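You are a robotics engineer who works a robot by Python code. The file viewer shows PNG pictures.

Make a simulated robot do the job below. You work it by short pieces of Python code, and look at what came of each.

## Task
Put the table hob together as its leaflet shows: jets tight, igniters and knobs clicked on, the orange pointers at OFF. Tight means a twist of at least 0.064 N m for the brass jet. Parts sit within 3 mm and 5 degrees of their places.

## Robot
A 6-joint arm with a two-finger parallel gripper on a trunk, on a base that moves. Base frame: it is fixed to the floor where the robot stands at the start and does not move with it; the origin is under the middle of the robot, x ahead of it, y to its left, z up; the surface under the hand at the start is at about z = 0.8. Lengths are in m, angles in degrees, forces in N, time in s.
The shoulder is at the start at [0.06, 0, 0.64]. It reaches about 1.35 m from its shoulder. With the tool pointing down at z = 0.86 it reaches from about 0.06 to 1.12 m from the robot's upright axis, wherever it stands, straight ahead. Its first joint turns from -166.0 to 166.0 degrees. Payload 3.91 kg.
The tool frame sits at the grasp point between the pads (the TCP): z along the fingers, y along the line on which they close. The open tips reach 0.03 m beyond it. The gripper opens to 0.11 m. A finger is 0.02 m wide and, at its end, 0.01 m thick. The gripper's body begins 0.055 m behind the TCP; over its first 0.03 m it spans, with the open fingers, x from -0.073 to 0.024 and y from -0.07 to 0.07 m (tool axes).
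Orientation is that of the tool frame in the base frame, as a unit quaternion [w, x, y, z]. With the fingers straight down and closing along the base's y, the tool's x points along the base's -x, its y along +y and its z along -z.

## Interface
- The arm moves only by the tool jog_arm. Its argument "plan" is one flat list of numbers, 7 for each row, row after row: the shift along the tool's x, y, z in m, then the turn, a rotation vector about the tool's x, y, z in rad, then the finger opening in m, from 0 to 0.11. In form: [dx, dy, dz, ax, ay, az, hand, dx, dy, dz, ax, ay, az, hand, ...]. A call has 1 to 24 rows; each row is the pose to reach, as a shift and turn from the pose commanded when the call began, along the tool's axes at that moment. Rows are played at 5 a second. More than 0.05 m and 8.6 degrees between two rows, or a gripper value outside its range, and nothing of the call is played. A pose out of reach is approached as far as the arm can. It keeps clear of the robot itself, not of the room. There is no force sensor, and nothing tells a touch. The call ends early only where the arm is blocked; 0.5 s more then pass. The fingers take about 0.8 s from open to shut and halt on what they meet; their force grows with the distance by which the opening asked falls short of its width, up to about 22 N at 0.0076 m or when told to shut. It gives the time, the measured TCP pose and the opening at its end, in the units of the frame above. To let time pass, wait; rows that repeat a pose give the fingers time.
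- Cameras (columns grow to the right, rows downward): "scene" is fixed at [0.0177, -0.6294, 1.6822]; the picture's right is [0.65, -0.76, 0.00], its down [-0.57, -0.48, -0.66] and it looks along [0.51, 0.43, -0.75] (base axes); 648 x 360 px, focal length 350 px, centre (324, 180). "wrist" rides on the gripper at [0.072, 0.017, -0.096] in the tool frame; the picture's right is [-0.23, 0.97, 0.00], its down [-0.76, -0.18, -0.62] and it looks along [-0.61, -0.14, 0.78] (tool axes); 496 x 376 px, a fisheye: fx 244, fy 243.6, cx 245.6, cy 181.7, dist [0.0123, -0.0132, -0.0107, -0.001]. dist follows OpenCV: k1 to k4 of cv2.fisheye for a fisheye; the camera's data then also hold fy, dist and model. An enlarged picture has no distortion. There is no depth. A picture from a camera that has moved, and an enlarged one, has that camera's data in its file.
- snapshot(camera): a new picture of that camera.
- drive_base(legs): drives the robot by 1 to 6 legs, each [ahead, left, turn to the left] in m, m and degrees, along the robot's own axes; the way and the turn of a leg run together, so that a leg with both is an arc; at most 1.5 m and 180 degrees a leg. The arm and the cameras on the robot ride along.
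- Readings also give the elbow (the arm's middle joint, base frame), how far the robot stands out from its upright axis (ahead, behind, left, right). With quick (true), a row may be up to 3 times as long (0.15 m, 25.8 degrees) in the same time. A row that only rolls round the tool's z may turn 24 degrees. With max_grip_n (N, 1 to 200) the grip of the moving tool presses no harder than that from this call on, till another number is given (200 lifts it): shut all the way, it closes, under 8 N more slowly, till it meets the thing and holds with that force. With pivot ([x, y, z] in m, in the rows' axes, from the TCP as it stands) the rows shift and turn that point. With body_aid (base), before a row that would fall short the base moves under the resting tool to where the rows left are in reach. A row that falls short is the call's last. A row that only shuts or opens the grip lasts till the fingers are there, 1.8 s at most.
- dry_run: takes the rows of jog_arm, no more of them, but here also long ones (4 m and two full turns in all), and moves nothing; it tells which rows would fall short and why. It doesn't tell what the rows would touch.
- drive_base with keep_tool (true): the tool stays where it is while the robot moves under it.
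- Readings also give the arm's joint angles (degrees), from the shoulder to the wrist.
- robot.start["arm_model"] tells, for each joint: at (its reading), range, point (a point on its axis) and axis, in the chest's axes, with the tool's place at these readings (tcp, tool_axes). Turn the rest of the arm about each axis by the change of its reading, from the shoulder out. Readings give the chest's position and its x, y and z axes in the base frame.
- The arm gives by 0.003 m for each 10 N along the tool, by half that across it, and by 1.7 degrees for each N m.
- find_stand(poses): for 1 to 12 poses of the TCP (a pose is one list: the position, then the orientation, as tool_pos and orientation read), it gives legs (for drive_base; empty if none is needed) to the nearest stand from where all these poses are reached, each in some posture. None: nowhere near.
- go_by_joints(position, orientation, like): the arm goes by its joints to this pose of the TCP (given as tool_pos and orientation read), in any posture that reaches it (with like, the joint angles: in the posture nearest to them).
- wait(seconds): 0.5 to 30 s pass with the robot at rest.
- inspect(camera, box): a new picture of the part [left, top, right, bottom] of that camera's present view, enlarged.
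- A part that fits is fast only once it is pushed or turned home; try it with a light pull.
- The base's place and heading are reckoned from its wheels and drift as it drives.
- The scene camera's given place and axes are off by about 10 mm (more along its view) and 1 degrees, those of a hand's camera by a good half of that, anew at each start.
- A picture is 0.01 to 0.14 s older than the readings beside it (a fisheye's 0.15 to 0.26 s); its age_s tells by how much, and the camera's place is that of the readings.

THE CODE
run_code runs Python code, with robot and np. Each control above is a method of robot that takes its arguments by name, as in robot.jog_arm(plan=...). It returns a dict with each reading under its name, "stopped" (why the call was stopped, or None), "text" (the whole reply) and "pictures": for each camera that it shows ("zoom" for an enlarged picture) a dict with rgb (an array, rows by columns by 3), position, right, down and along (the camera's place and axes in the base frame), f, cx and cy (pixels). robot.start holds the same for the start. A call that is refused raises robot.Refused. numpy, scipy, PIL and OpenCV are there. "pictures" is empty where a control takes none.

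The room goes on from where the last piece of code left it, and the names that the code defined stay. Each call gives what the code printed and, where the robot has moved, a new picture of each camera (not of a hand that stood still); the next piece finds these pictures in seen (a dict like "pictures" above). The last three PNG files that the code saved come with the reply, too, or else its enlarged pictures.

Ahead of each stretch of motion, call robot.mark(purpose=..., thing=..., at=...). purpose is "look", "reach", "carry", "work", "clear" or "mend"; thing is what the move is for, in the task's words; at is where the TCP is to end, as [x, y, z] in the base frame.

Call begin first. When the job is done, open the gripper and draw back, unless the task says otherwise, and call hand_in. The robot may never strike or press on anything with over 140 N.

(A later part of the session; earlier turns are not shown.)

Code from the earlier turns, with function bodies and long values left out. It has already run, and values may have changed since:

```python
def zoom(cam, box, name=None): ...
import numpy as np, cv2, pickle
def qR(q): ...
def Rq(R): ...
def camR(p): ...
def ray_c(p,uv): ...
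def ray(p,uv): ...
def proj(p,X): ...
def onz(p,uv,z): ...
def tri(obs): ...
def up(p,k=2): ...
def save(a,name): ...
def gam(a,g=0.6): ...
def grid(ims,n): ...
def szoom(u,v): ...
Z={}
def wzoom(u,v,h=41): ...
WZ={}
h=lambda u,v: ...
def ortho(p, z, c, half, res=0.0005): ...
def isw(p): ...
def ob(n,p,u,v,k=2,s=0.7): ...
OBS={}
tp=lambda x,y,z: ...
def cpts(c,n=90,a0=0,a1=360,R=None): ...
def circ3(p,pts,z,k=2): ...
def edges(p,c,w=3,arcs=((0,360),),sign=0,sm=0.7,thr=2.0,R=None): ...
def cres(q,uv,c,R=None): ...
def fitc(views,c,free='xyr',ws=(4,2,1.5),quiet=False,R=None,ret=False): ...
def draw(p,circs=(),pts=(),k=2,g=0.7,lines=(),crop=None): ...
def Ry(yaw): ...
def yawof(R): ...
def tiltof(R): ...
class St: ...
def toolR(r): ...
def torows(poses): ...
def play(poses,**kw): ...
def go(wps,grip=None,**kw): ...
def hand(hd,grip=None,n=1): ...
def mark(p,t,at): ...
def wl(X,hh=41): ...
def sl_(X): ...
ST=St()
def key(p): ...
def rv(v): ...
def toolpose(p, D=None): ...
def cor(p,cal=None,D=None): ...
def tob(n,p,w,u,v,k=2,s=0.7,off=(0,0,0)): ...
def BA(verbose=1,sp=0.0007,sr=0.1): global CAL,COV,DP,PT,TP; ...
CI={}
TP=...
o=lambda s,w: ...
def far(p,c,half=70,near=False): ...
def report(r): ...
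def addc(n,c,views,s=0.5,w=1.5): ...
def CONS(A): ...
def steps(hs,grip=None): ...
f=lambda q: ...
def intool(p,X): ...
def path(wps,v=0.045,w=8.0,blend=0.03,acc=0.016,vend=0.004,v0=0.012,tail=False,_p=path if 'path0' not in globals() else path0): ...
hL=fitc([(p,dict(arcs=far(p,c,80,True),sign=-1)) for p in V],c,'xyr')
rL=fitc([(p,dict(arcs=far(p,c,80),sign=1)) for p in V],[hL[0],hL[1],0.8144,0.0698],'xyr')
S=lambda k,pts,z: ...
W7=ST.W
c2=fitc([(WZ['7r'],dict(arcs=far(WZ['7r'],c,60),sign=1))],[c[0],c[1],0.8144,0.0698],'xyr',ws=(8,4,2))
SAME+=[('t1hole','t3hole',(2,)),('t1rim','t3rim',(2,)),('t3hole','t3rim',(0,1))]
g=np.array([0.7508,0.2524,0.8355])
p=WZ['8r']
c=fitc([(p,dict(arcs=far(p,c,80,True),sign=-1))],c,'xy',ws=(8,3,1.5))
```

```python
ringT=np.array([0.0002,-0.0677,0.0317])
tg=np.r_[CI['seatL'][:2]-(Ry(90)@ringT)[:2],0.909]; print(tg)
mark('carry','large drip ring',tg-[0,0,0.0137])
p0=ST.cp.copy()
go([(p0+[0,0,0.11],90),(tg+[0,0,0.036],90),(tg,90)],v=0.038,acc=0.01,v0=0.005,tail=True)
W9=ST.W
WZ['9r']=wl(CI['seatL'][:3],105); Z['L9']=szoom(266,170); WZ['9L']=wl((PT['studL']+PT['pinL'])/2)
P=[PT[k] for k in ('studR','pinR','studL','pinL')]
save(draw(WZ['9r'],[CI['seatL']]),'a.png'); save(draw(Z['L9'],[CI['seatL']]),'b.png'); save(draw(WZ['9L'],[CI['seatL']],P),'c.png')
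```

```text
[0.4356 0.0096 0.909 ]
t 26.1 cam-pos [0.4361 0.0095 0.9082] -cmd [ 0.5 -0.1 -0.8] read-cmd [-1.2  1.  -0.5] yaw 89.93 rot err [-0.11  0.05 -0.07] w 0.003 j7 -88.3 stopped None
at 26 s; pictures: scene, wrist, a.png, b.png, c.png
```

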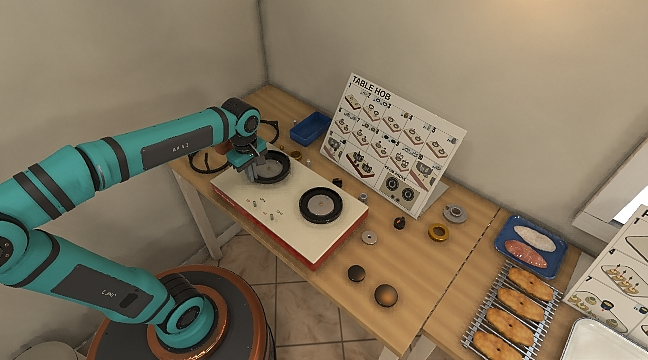

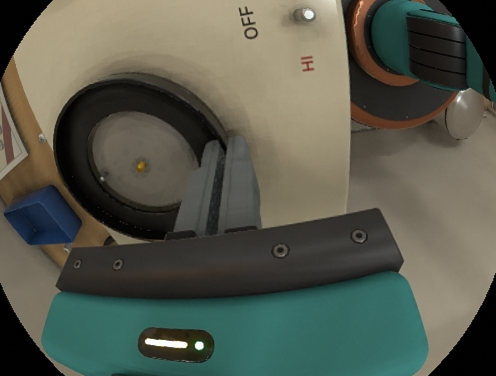

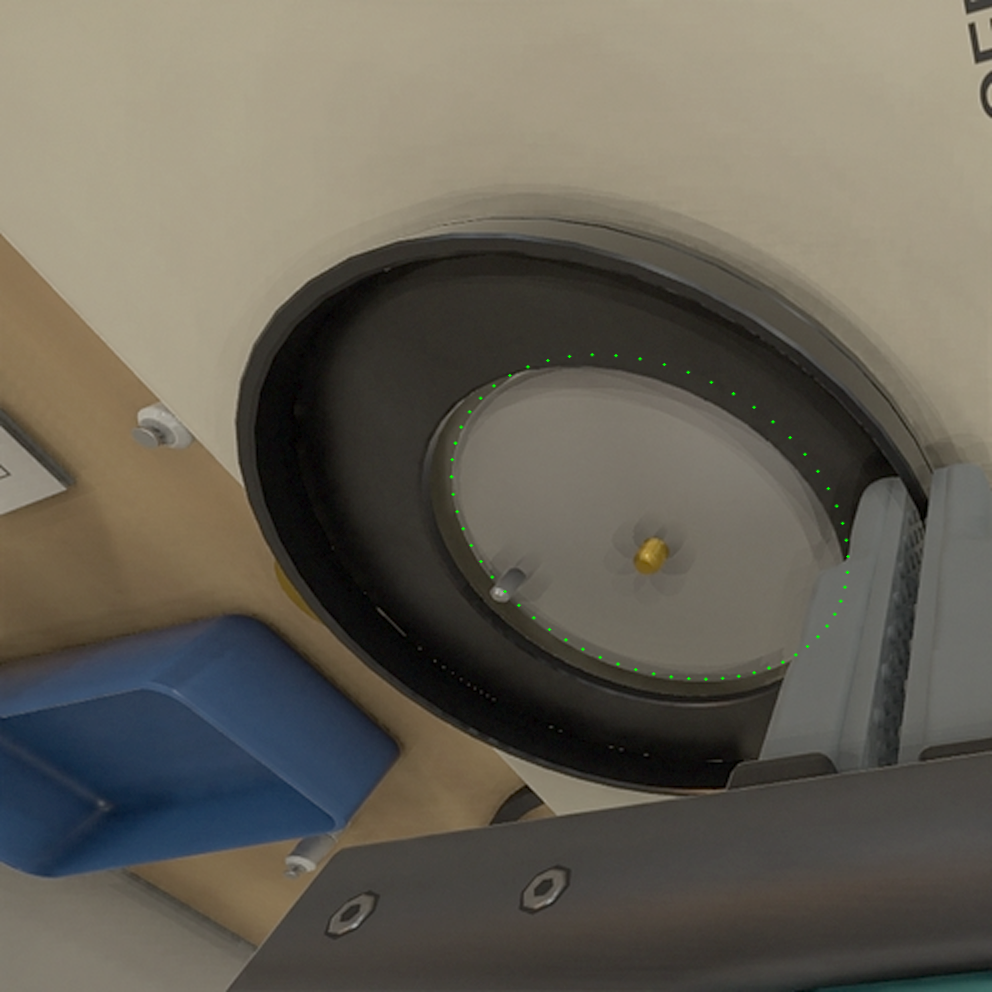

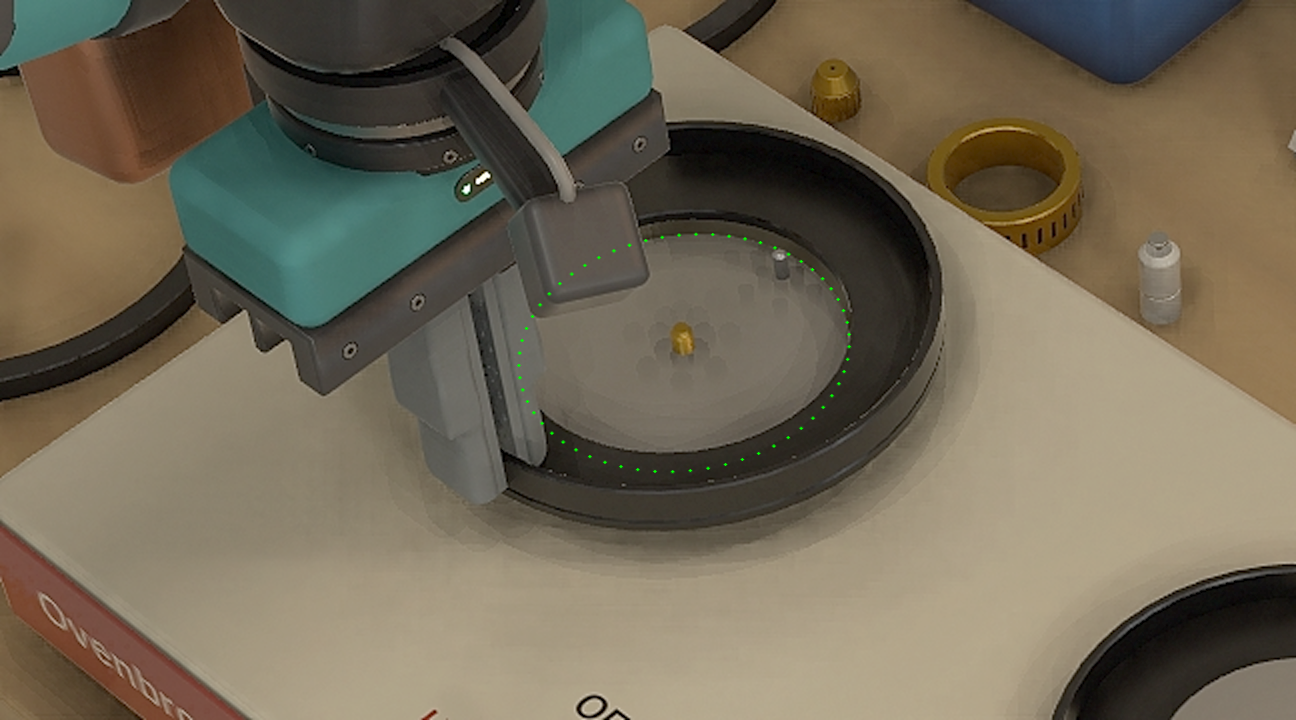

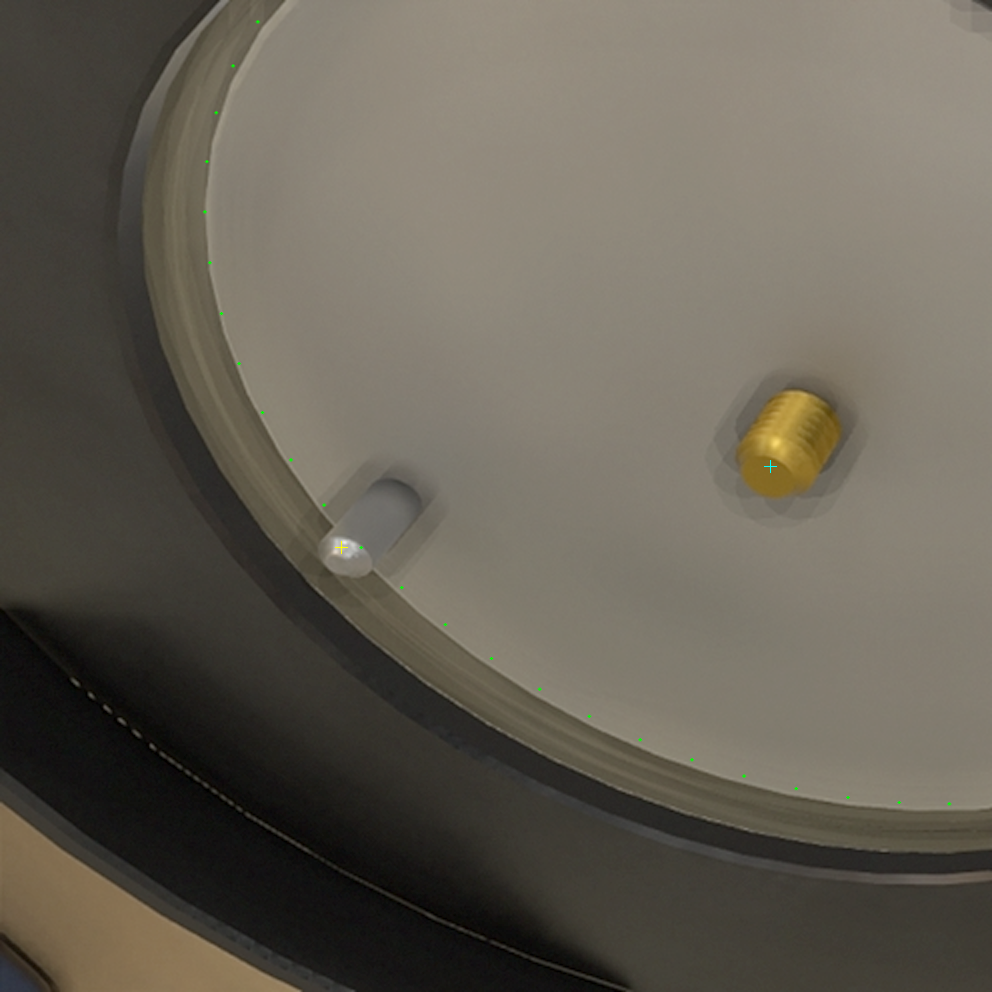

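```python
ob('studL',WZ['9L'],772,476); ob('pinL',WZ['9L'],342,563,2,1.5); ob('ign1',WZ['9r'],146,435); ob('ign2',WZ['9r'],293,871)
tob('s+2',Z['L9'],W9,349,350); tob('s+1',Z['L9'],W9,418,301); tob('s-2',Z['L9'],W9,640,145)
addc('seatL',fitc([(WZ['9L'],dict(arcs=((-10,100),)))],CI['seatL'],'xy'),[(WZ['9L'],dict(arcs=((-10,100),)))]); 
WZ['9k']=wzoom(278,41)
OBS['ign2']=[o for o in OBS['ign2'] if o[0] is not WZ['0g']]; OBS['pinL']=[o for o in OBS['pinL'] if o[0] is not WZ['0L']]; OBS['pinR']=[o for o in OBS['pinR'] if o[0] is not WZ['0R']]
BA(0); print(PT['studL'],PT['pinL'],CI['seatL'])
T,R=toolpose(W9); print(T,ST.cp)
c0=np.r_[T+R@ringT,0.0451]
V=[WZ['9r'],Z['L9']]
c=fitc([(WZ['9r'],dict(arcs=far(WZ['9r'],c0,70,True),sign=-1)),(Z['L9'],dict(arcs=((-160,-40),),sign=-1))],c0,'xyz'); print('ring-seat mm',(c[:2]-CI['seatL'][:2])*1000)
save(draw(WZ['9k']),'a.png'); save(draw(Z['L9'],[c]),'b.png')
```

```text
[0.504  0.0101 0.8667 0.0439] n 29 med px 0.13 inl 1.00
cost 51.1 n 919
scene rot [ 0.3864  0.4007 -0.2035] t [-6.2943 -2.8405  6.3762]
wrist rot [ 0.2923 -0.0104 -0.2458] +- [0.0789 0.07   0.0643] t [ 2.4993 11.0808 -4.318 ] +- [0.3485 0.1461 0.5952]
pose 0 [-0.    0.02  0.01] [-0.72 -0.4  -0.94]
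pose 1 [ 0.1  -0.03  0.07] [-0.11  0.94  0.23]
pose 2 [-0.01 -0.02 -0.08] [-0.31 -0.37 -0.09]
pose 3 [-0.18  0.02 -0.11] [ 0.11 -0.17 -0.11]
pose 4 [0.15 0.02 0.04] [ 0.95 -0.23  0.27]
pose 5 [ 0.04 -0.02  0.  ] [0.25 0.2  0.42]
pinR s [ 0.5 -1.1] [ 0.27 -0.53]
pinL s [-0.3 -1.1] [-0.14 -0.6 ]
ign1 s [-0.3  1. ] [-0.19  0.56]
ign1 w2 [0.3 0.9] [0.21 0.76]
ign2 w2 [-0.8  2.4] [-0.99  2.99]
s+1 s [0.2 1.2] [0.1  0.56]
f+n s [-1.4  0.4] [-0.64  0.2 ]
f+n s [1.1 1.3] [0.5 0.6]
f+f w0 [  0.1 -11.3] [ 0.01 -1.47]
f+f s [-1.1 -0.9] [-0.52 -0.43]
[0.5033 0.0095 0.8753] [0.5396 0.0089 0.876 ] [0.5034 0.0095 0.8671 0.0437]
[0.4358 0.0091 0.9081] [0.4356 0.0096 0.909 ]
[0.5035 0.009  0.8757 0.0451] n 77 med px 0.11 inl 1.00
ring-seat mm [ 0.1104 -0.4712]
at 26 s; pictures: a.png, b.png
```

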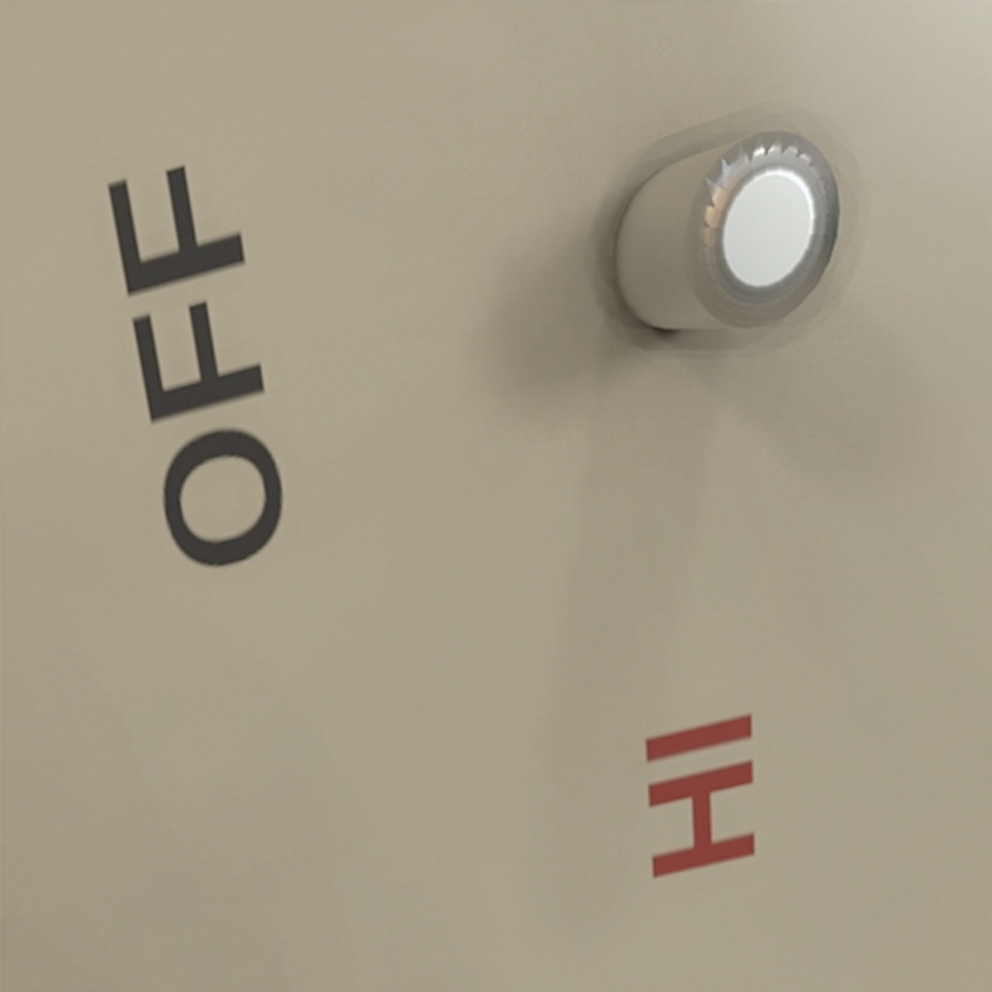

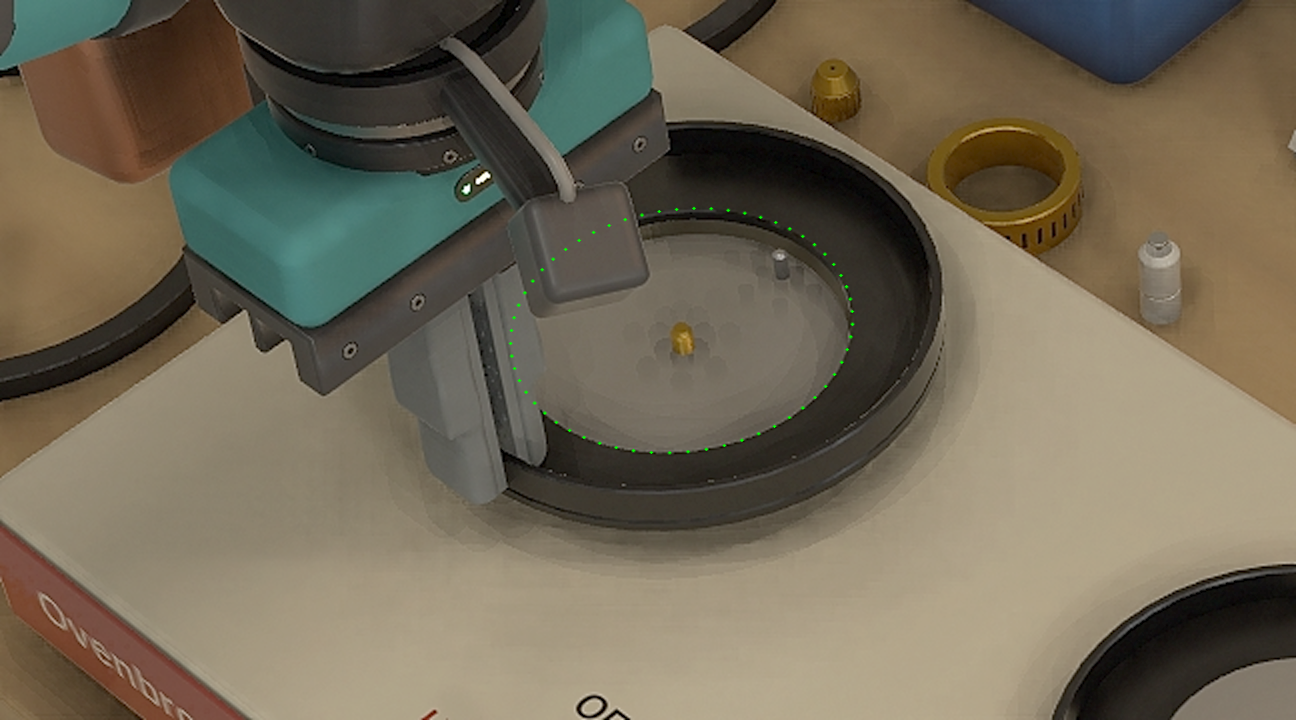

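```python
tg=ST.cp+[-0.0001,0.0004,-0.0132]
go([(tg+[0,0,0.009],90),(tg,90)],v=0.006,v0=0.004,vend=0.002,blend=0.002)
mark('clear','large drip ring',tg+[0,0,0.05])
hand(0.0136)
ob('spL',WZ['9k'],768,228); ob('spL',Z['K'],533,257); ob('offL',WZ['9k'],223,498); ob('offL',Z['K'],616,227)
print(tri([(cor(p),uv) for p,uv,s in OBS['spL']]),tri([(cor(p),uv) for p,uv,s in OBS['offL']]))
g=np.r_[PT['jet1'][:2],0.832]
mark('reach','brass jet',g)
p0=ST.cp.copy()
go([(p0+[0,0,0.045],90),(g+[0,0,0.108],120,0.026),(g+[0,0,0.025],120)],blend=0.035,tail=True)
W10=ST.W
WZ['10j']=wl(PT['jet1']); Z['L10']=szoom(280,160)
save(draw(WZ['10j'],pts=[PT['jet1']]),'a.png'); save(draw(Z['L10'],[np.r_[CI['seatL'][:2],0.8595+0.0144,0.0695]],pts=[PT['jet1']]),'b.png')
```

```text
t 27.0 cam-pos [0.4347 0.0089 0.8958] -cmd [-0.8 -1.1  0. ] read-cmd [-0.4 -0.1  0.1] yaw 89.87 rot err [ 0.02 -0.02 -0.13] w 0.003 j7 -88.3 stopped None
t 27.5 cam-pos [0.436  0.0108 0.8949] -cmd [ 0.5  0.8 -0.9] read-cmd [0.1 1.8 0.2] yaw 89.95 rot err [-0.04 -0.02 -0.05] w 0.0139 j7 -88.1 stopped None
(array([ 0.3769, -0.0627,  0.881 ]), [0.00034775032485312343, 0.00034775032485312625]) (array([ 0.4068, -0.0564,  0.8593]), [8.16381188732812e-05, 8.16381188732843e-05])
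t 30.1 cam-pos [0.6462 0.101  0.8567] -cmd [ 0.7  1.  -0.3] read-cmd [-0.3  2.2 -0.8] yaw 119.82 rot err [ 0.16  0.11 -0.18] w 0.026 j7 -109.9 stopped None
at 30 s; pictures: scene, wrist, a.png, b.png
```

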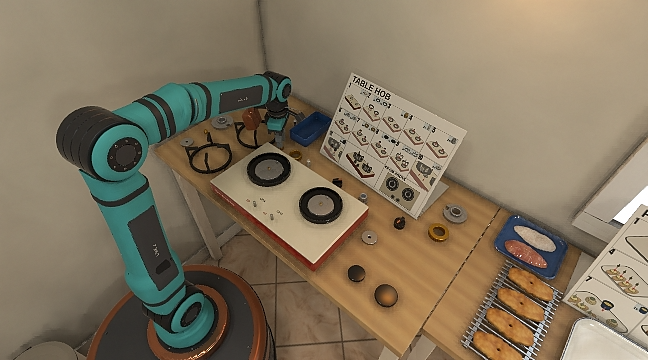

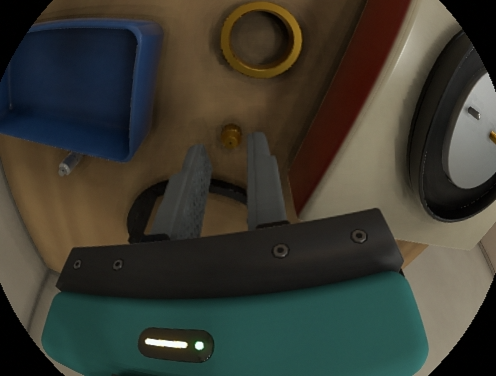

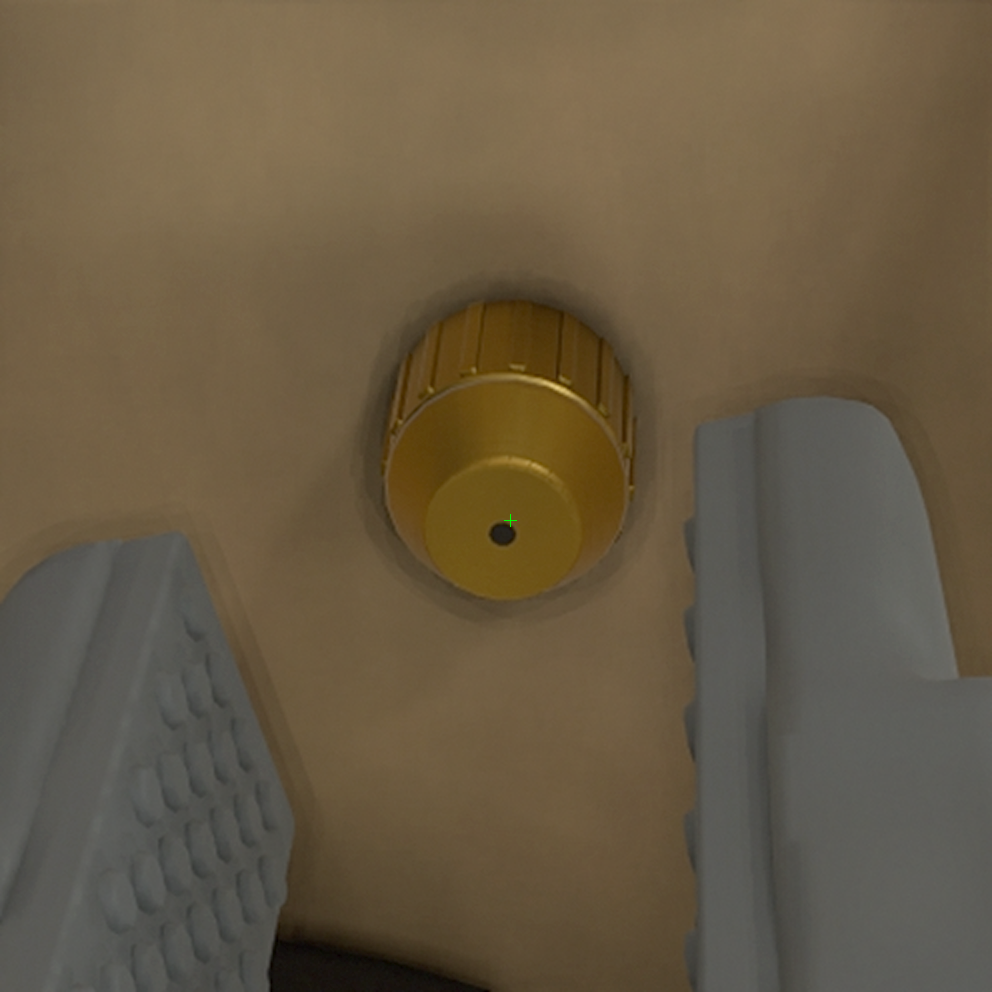

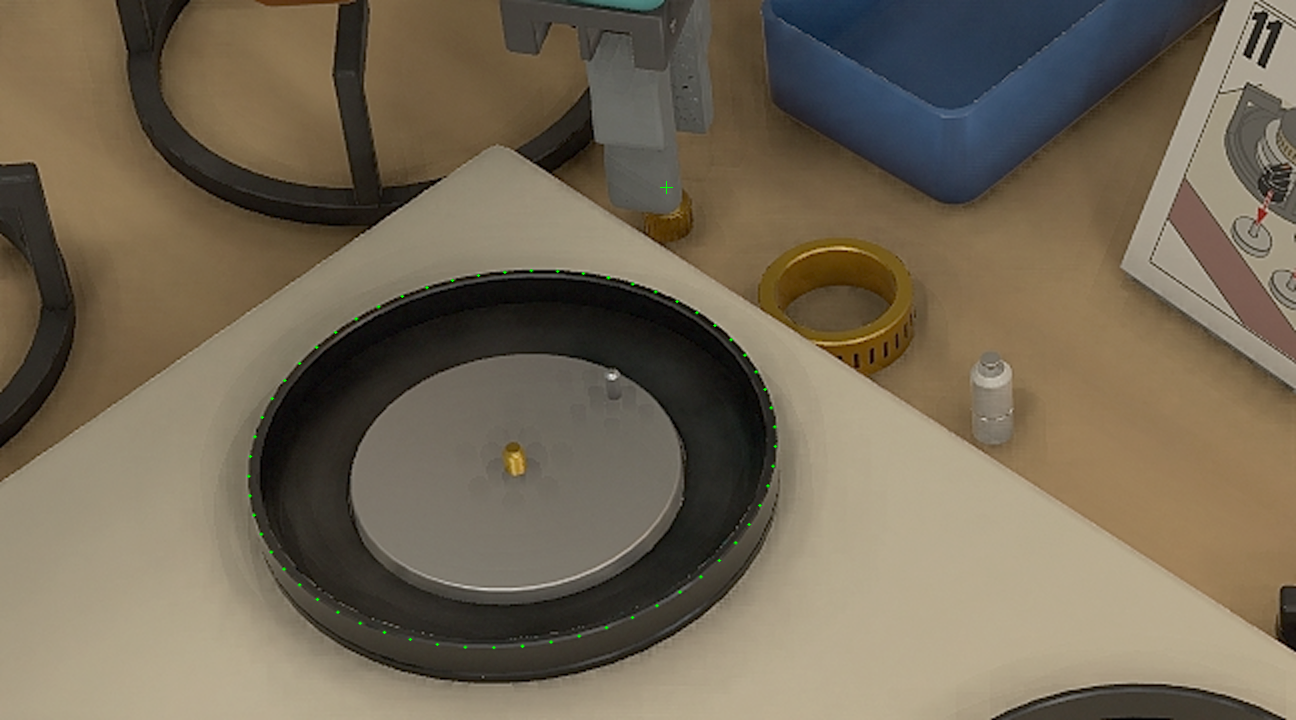

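```python
WZ['10L']=wzoom(455,125); WZ['10i']=wzoom(68,165); WZ['10c']=wzoom(261,48,48)
save(draw(WZ['10L'],pts=[PT['pinL'],PT['studL']]),'a.png'); save(draw(WZ['10i'],pts=[PT['ign2']]),'b.png'); save(draw(WZ['10c']),'c.png')
```

```text
at 30 s; pictures: a.png, b.png, c.png
```

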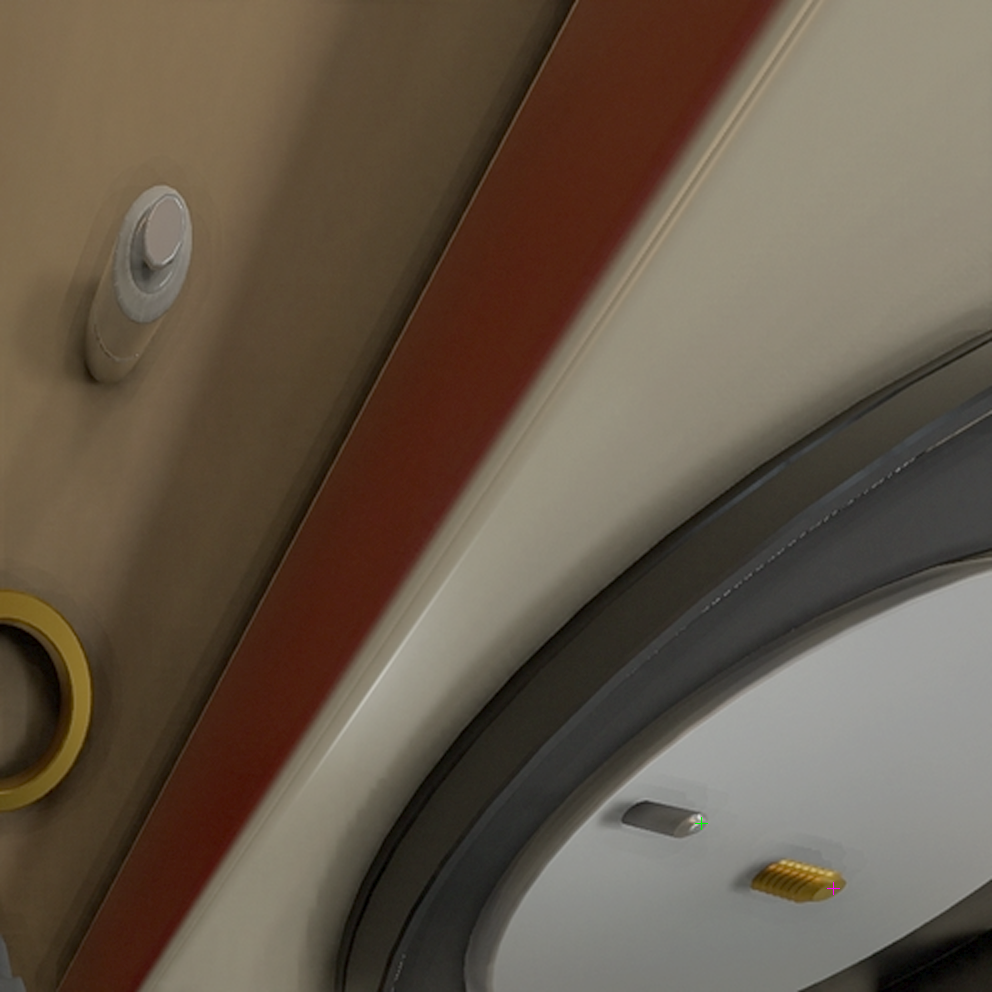

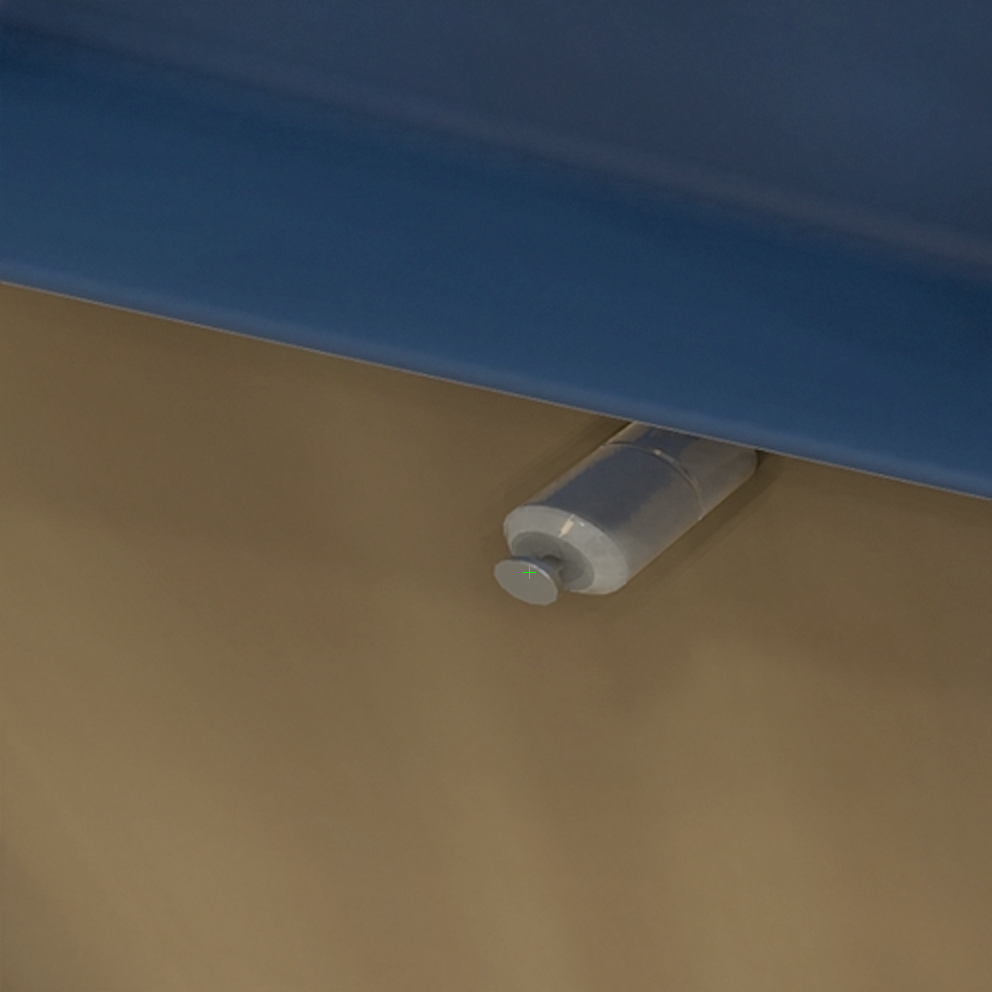

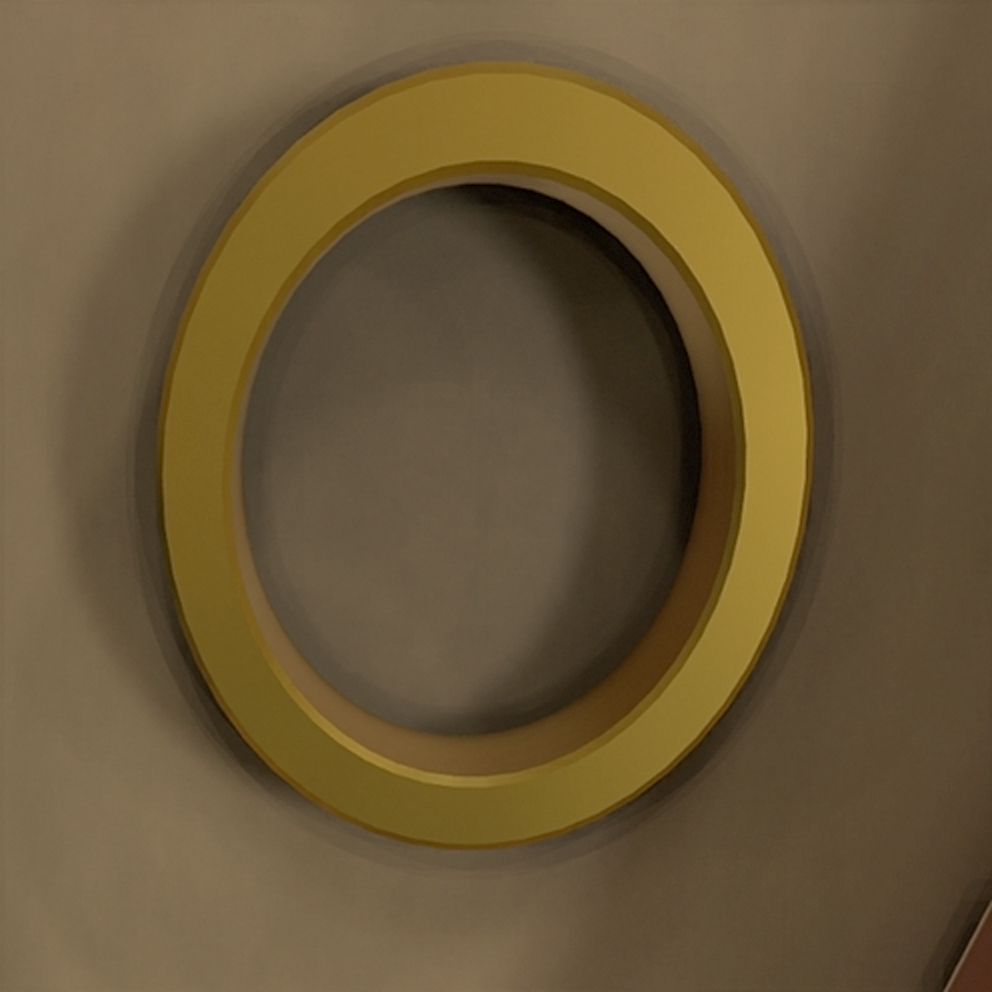

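```python
ob('jet1',WZ['10j'],502,534); ob('ign2',WZ['10i'],526,582); ob('ign1',WZ['10L'],162,231,2,1); ob('studL',WZ['10L'],830,888,2,1); ob('pinL',WZ['10L'],701,824,2,1)
OBS['ign2']=[o for o in OBS['ign2'] if o[0] is not WZ['9r']]; OBS['ign1']=[o for o in OBS['ign1'] if o[0] is not WZ['9r']]
c=circ3(WZ['10c'],[(490,62),(158,480),(465,849),(812,420)],0.815); 
V=[(WZ['10c'],{}),(Z['G'],dict(arcs=far(Z['G'],c,80)))]
crS=fitc(V,c,'xyzr',ws=(5,3,1.5)); addc('crS',crS,V)
BA(1)
p=WZ['10j']; J=PT['jet1']; print('jet in tool',intool(p,J))
jt=fitc([p],[J[0],J[1],J[2],0.0042],'r'); print(circ3(p,[(505,377),(386,480),(629,490),(430,403)],0.81))
c=circ3(p,[(505,377),(386,480),(629,490),(430,403)],0.81)
js=fitc([(p,dict(arcs=far(p,c,100,True)))],[J[0],J[1],0.81,c[3]],'zr',ws=(8,4,2))
jb=fitc([(p,dict(arcs=far(p,c,50,True)))],[J[0],J[1],0.8005,js[3]],'z',ws=(8,4,2))
save(draw(p,[jt,js,jb]),'a.png')
```

```text
[0.647  0.0319 0.8147 0.0225] n 172 med px 0.11 inl 0.96
cost 49.3 n 988
scene rot [ 0.3689  0.3801 -0.1979] t [-5.9794 -3.2706  6.0043]
wrist rot [ 0.3471  0.0043 -0.2332] +- [0.0778 0.0666 0.0632] t [ 2.375  11.0449 -4.403 ] +- [0.3352 0.1401 0.5832]
pose 0 [-0.02 -0.    0.03] [-0.6  -0.32 -0.86]
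pose 1 [ 0.07 -0.03  0.08] [-0.1   1.03  0.24]
pose 2 [-0.05  0.05 -0.05] [-0.23 -0.33  0.07]
pose 3 [-0.03  0.01 -0.12] [-0.31 -0.48 -0.18]
pose 4 [-0.19  0.01 -0.1 ] [ 0.19 -0.16 -0.11]
pose 5 [0.15 0.01 0.05] [ 0.99 -0.22  0.23]
pose 6 [ 0.06 -0.02  0.01] [0.34 0.49 0.41]
studR [ 0.5009 -0.2102  0.8754] [0.4 0.4 0.7]
pinR [ 0.5314 -0.2107  0.8761] [0.5 0.4 0.7]
studL [0.5033 0.0096 0.8753] [0.4 0.4 0.7]
pinL [0.5394 0.0088 0.8761] [0.4 0.4 0.7]
jet1 [0.6454 0.1003 0.816 ] [0.4 0.5 0.8]
ign1 [ 0.6443 -0.0325  0.8296] [0.5 0.4 0.7]
discR [ 0.538  -0.3661  0.8079] [0.5 0.5 0.7]
knobA [ 0.626  -0.4063  0.8276] [0.6 0.5 0.8]
knobB [ 0.6452 -0.1717  0.8276] [0.5 0.4 0.8]
tubeR [ 0.6399 -0.269   0.8253] [0.5 0.4 0.8]
ign2 [0.7742 0.1526 0.8296] [0.6 0.6 0.7]
tubeL [0.7081 0.3471 0.8253] [0.8 1.  0.8]
lfR [ 0.6832 -0.4379  0.8053] [0.8 0.6 0.9]
lfL [ 0.7173 -0.0196  0.8053] [0.6 0.6 1. ]
jet2 [0.5213 0.3825 0.816 ] [0.7 0.8 0.8]
discL [0.4395 0.3879 0.8079] [0.8 0.9 0.7]
spL [ 0.3767 -0.0625  0.8813] [0.5 0.5 1. ]
offL [ 0.4067 -0.0564  0.8595] [0.5 0.5 1. ]
s+1 [ 0.0232  0.0252 -0.0642] [0.3 0.1 0.6]
s+2 [ 0.0231  0.0459 -0.0642] [0.3 0.1 0.6]
s-1 [ 0.0232 -0.0252 -0.0641] [0.3 0.1 0.6]
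s-2 [ 0.0232 -0.0459 -0.0642] [0.3 0.1 0.6]
f+n [0.0096 0.001  0.03  ] [0.2 0.1 0.4]
f+f [-0.0096  0.0009  0.03  ] [0.2 0.2 0.4]
f-n [ 0.0096 -0.001   0.03  ] [0.2 0.1 0.4]
f-f [-0.0096 -0.0009  0.03  ] [0.2 0.2 0.4]
t1hole [ 0.5545 -0.5189  0.8032  0.039 ] [0.7 0.6 0.7 0.1]
t1rim [ 0.5545 -0.5189  0.8144  0.0637] [0.7 0.6 0.8 0.2]
t2hole [ 0.5369 -0.475   0.8032  0.039 ] [0.6 0.6 0.7 0.1]
t2rim [ 0.5369 -0.475   0.8144  0.0638] [0.6 0.6 0.8 0.2]
seatR [ 0.5009 -0.2102  0.8669  0.0378] [0.4 0.4 0.7 0.1]
seatL [0.5033 0.0096 0.8669 0.0439] [0.4 0.4 0.7 0.2]
t3hole [0.8194 0.2524 0.8032 0.0451] [0.7 0.8 0.7 0.3]
t3rim [0.8194 0.2525 0.8144 0.0693] [0.7 0.8 0.8 0.4]
crS [0.6466 0.0313 0.8157 0.0223] [0.4 0.4 0.8 0.1]
pinR s [ 0.3 -1.2] [ 0.14 -0.6 ]
pinL w2 [ 0.5 -2.7] [ 0.09 -0.51]
ign1 w0 [0.1 1.3] [0.07 0.67]
ign1 w3 [0.9 0.3] [0.53 0.17]
spL s [-1.2 -0.1] [-0.58 -0.03]
f+n s [-1.3  0.6] [-0.6   0.25]
f+n s [1.1 1.3] [0.53 0.6 ]
f+f w0 [ -0.4 -11.4] [-0.05 -1.49]
jet in tool [0.0001 0.0005 0.0405]
[0.6454 0.1003 0.816  0.0045] n 106 med px 0.60 inl 0.62
[0.6452 0.1007 0.81   0.0071]
[0.6454 0.1003 0.8103 0.0072] n 58 med px 0.18 inl 0.79
[0.6454 0.1003 0.8005 0.0072] n 31 med px 0.25 inl 0.87
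at 30 s; pictures: a.png
```

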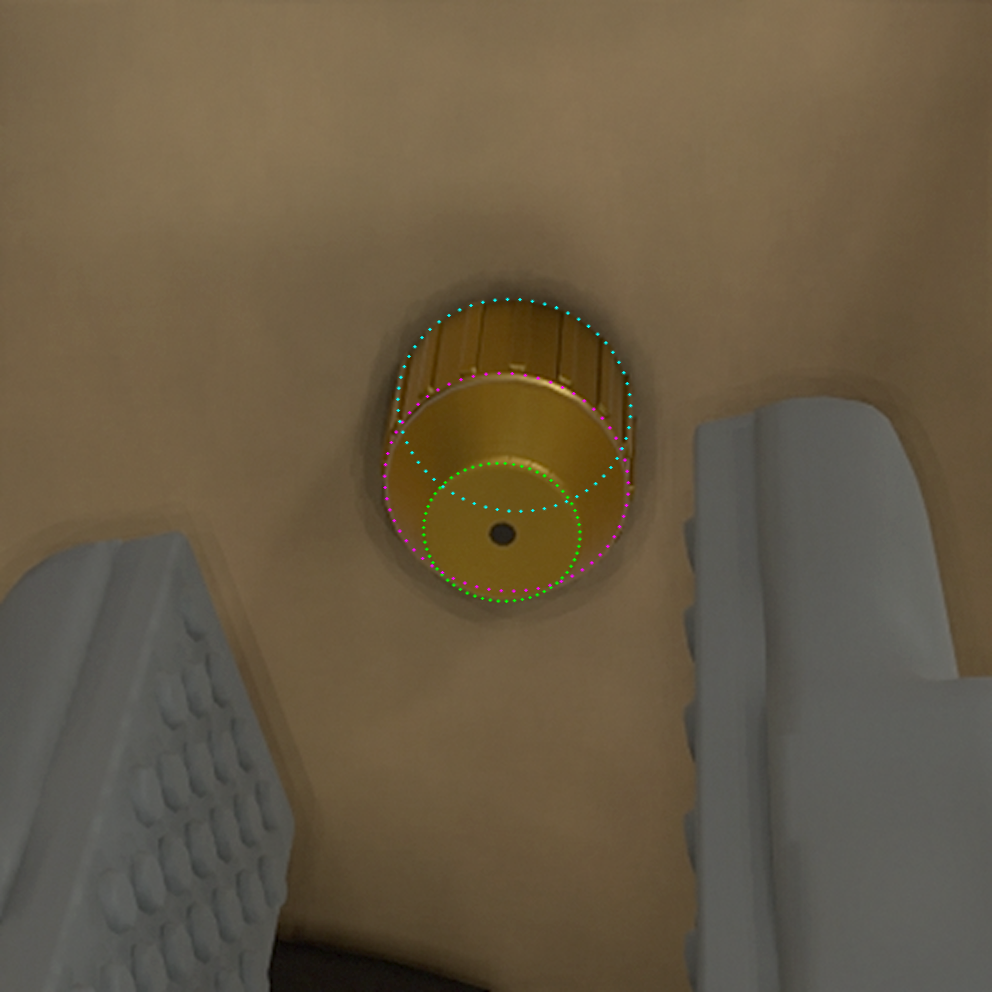

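```python
def rel(d): return ST.cp+ST.cR@np.array(d,float)
g=rel([0.0001,0.0005,0.0245])
mark('reach','brass jet',g)
go([(g+[0,0,0.014],),(g,)],v=0.012,v0=0.006,vend=0.003,blend=0.004)
hand(0.0,grip=12)
p=WZ['11j']=wl(PT['jet1']-[0,0,0.005])
def tc(p,x,y,z,r):
    T,R=toolpose(p); return np.r_[T+R@np.array([x,y,z]),r]
save(draw(p,[tc(p,0,0,0.016,0.0045),tc(p,0,0,0.0217,0.0072),tc(p,0,0,0.032,0.0072)]),'a.png')
```

```text
t 31.1 cam-pos [0.6452 0.1004 0.8331] -cmd [0.1 0.7 0.6] read-cmd [0.9 0.2 1.3] yaw 119.78 rot err [ 0.13  0.15 -0.22] w 0.026 j7 -110.0 stopped None
t 33.0 cam-pos [0.6474 0.1    0.8323] -cmd [ 2.3  0.4 -0.2] read-cmd [0.6 0.6 1.1] yaw 119.77 rot err [ 0.35 -0.12 -0.23] w 0.0137 j7 -110.1 stopped None
at 33 s; pictures: scene, wrist, a.png
```

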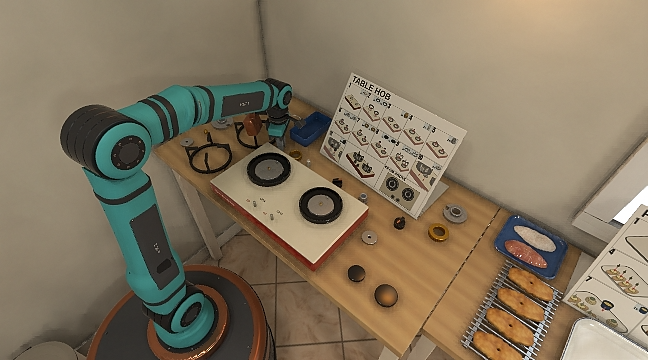

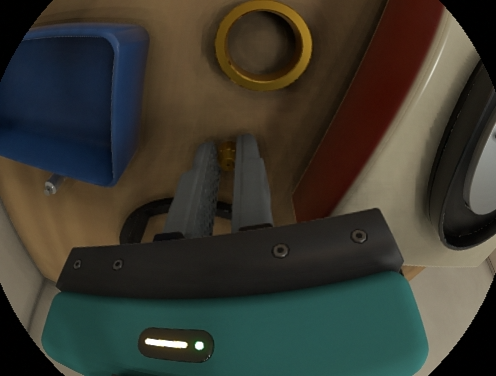

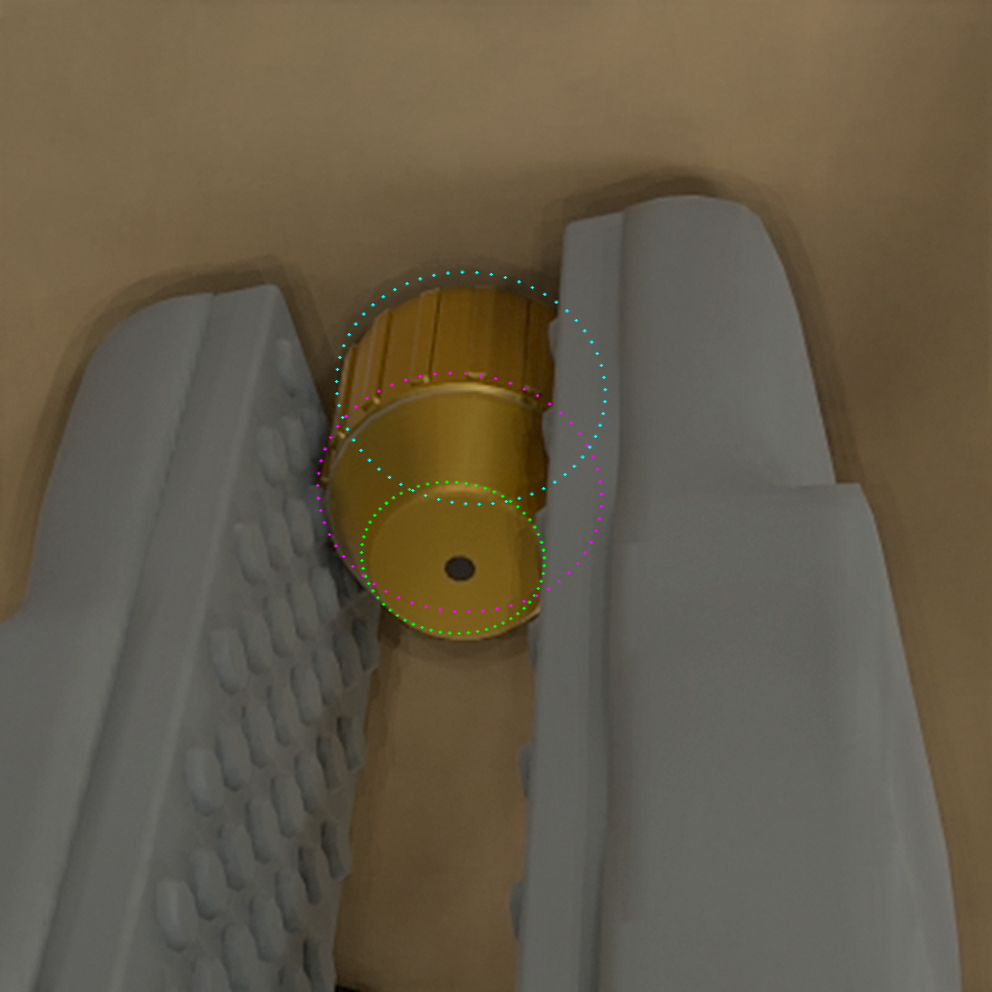

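```python
def ray_tool(p,uv,zt):
    T,R=toolpose(p); q=cor(p); o=R.T@(q['position']-T); d=ray(q,uv)[0]@R
    return o+d*(zt-o[2])/d[2]
jetT=ray_tool(WZ['11j'],np.array([460,568])/2,0.016); print(jetT)
Y=168
tg=np.r_[PT['studL'][:2]-(Ry(Y)@jetT)[:2],0.8753+0.004+0.032]
mark('carry','brass jet',tg-[0,0,0.008])
p0=ST.cp.copy()
go([(p0+[0,0,0.105],120),(tg+[0,0,0.026],Y),(tg,Y)],v=0.04,acc=0.012,v0=0.006,tail=True)
W12=ST.W
p=WZ['12j']=wl(PT['studL']); WZ['12s']=wl(CI['seatL'][:3],90); WZ['12p']=wl(PT['pinL'])
save(draw(p,pts=[PT['studL'],tc(p,*jetT,0)[:3]],circs=[np.r_[PT['studL'][:2],0.8669,0.003]]),'a.png'); save(draw(WZ['12s'],[CI['seatL']],[PT['pinL']]),'b.png')
```

```text
[-0.0006  0.0002  0.016 ]
t 36.1 cam-pos [0.5041 0.0097 0.9101] -cmd [ 0.2  0.  -1.2] read-cmd [-1.   0.8 -0.7] yaw 167.84 rot err [ 0.13  0.21 -0.16] w 0.0137 j7 -166.5 stopped None
at 36 s; pictures: scene, wrist, a.png, b.png
```

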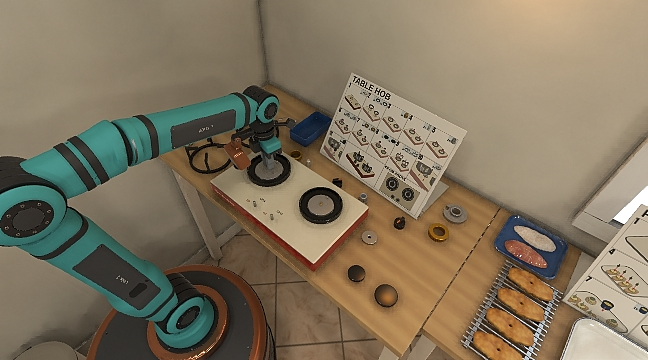

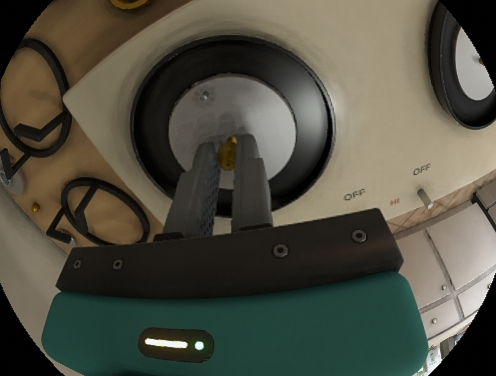

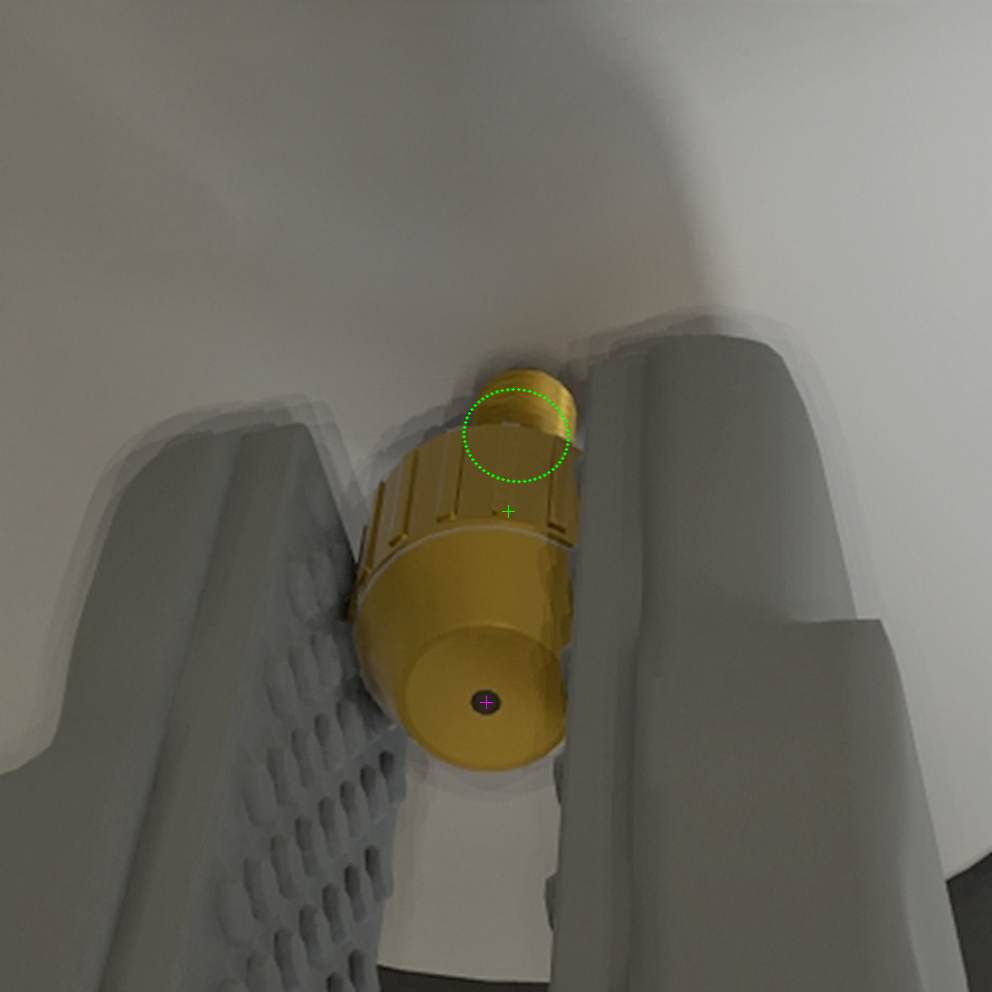

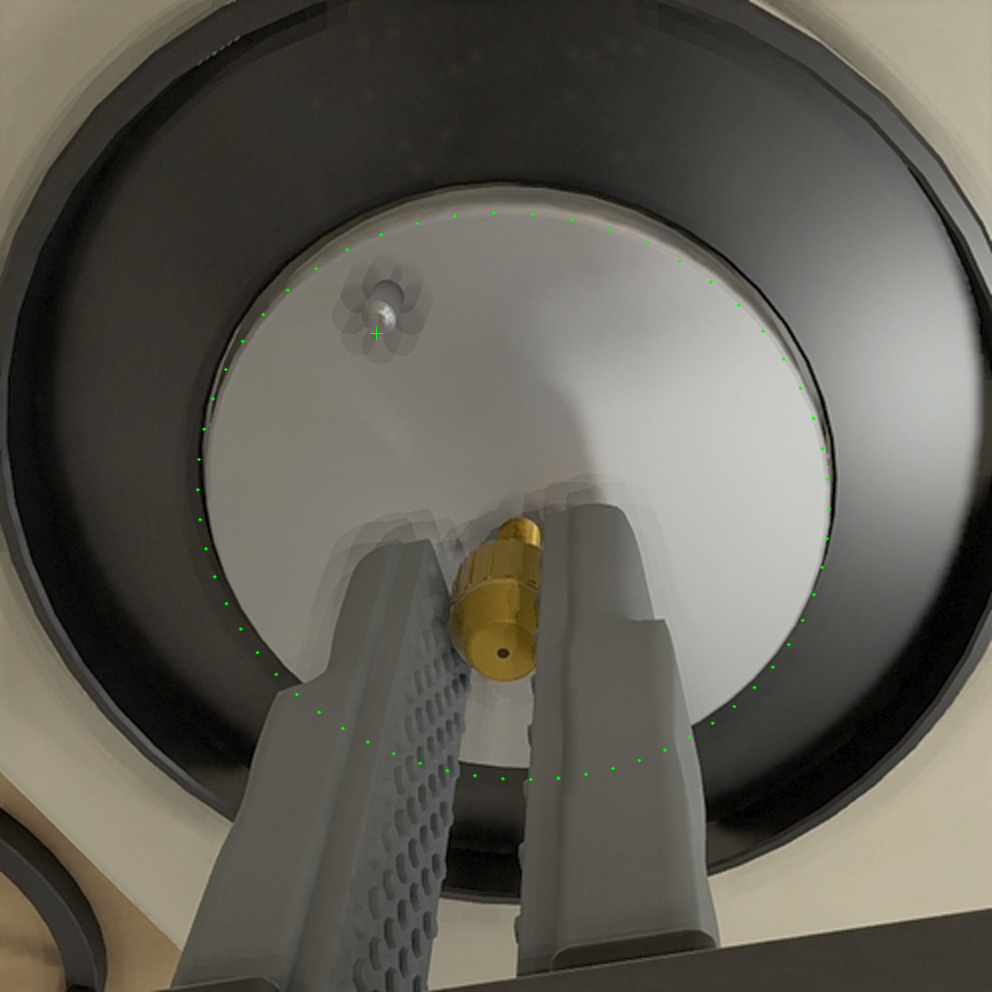

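```python
WZ['12k']=wzoom(392,190); WZ['12R']=wzoom(455,60); WZ['12q']=wzoom(41,200); Z['L12']=szoom(262,160)
P=[PT[k] for k in ('studR','pinR','studL','pinL','spL','offL','jet2','discL')]
save(grid([draw(WZ[k],pts=P,k=1.3) for k in ('12p','12k','12R','12q')],2),'a.png'); save(draw(Z['L12'],pts=[tc(W12,*(TP[n]+[0,s*0.0068,0]),0)[:3] for n,s in (('f+n',1),('f+f',1),('f-n',-1),('f-f',-1))]),'b.png')
```

```text
at 36 s; pictures: a.png, b.png
```

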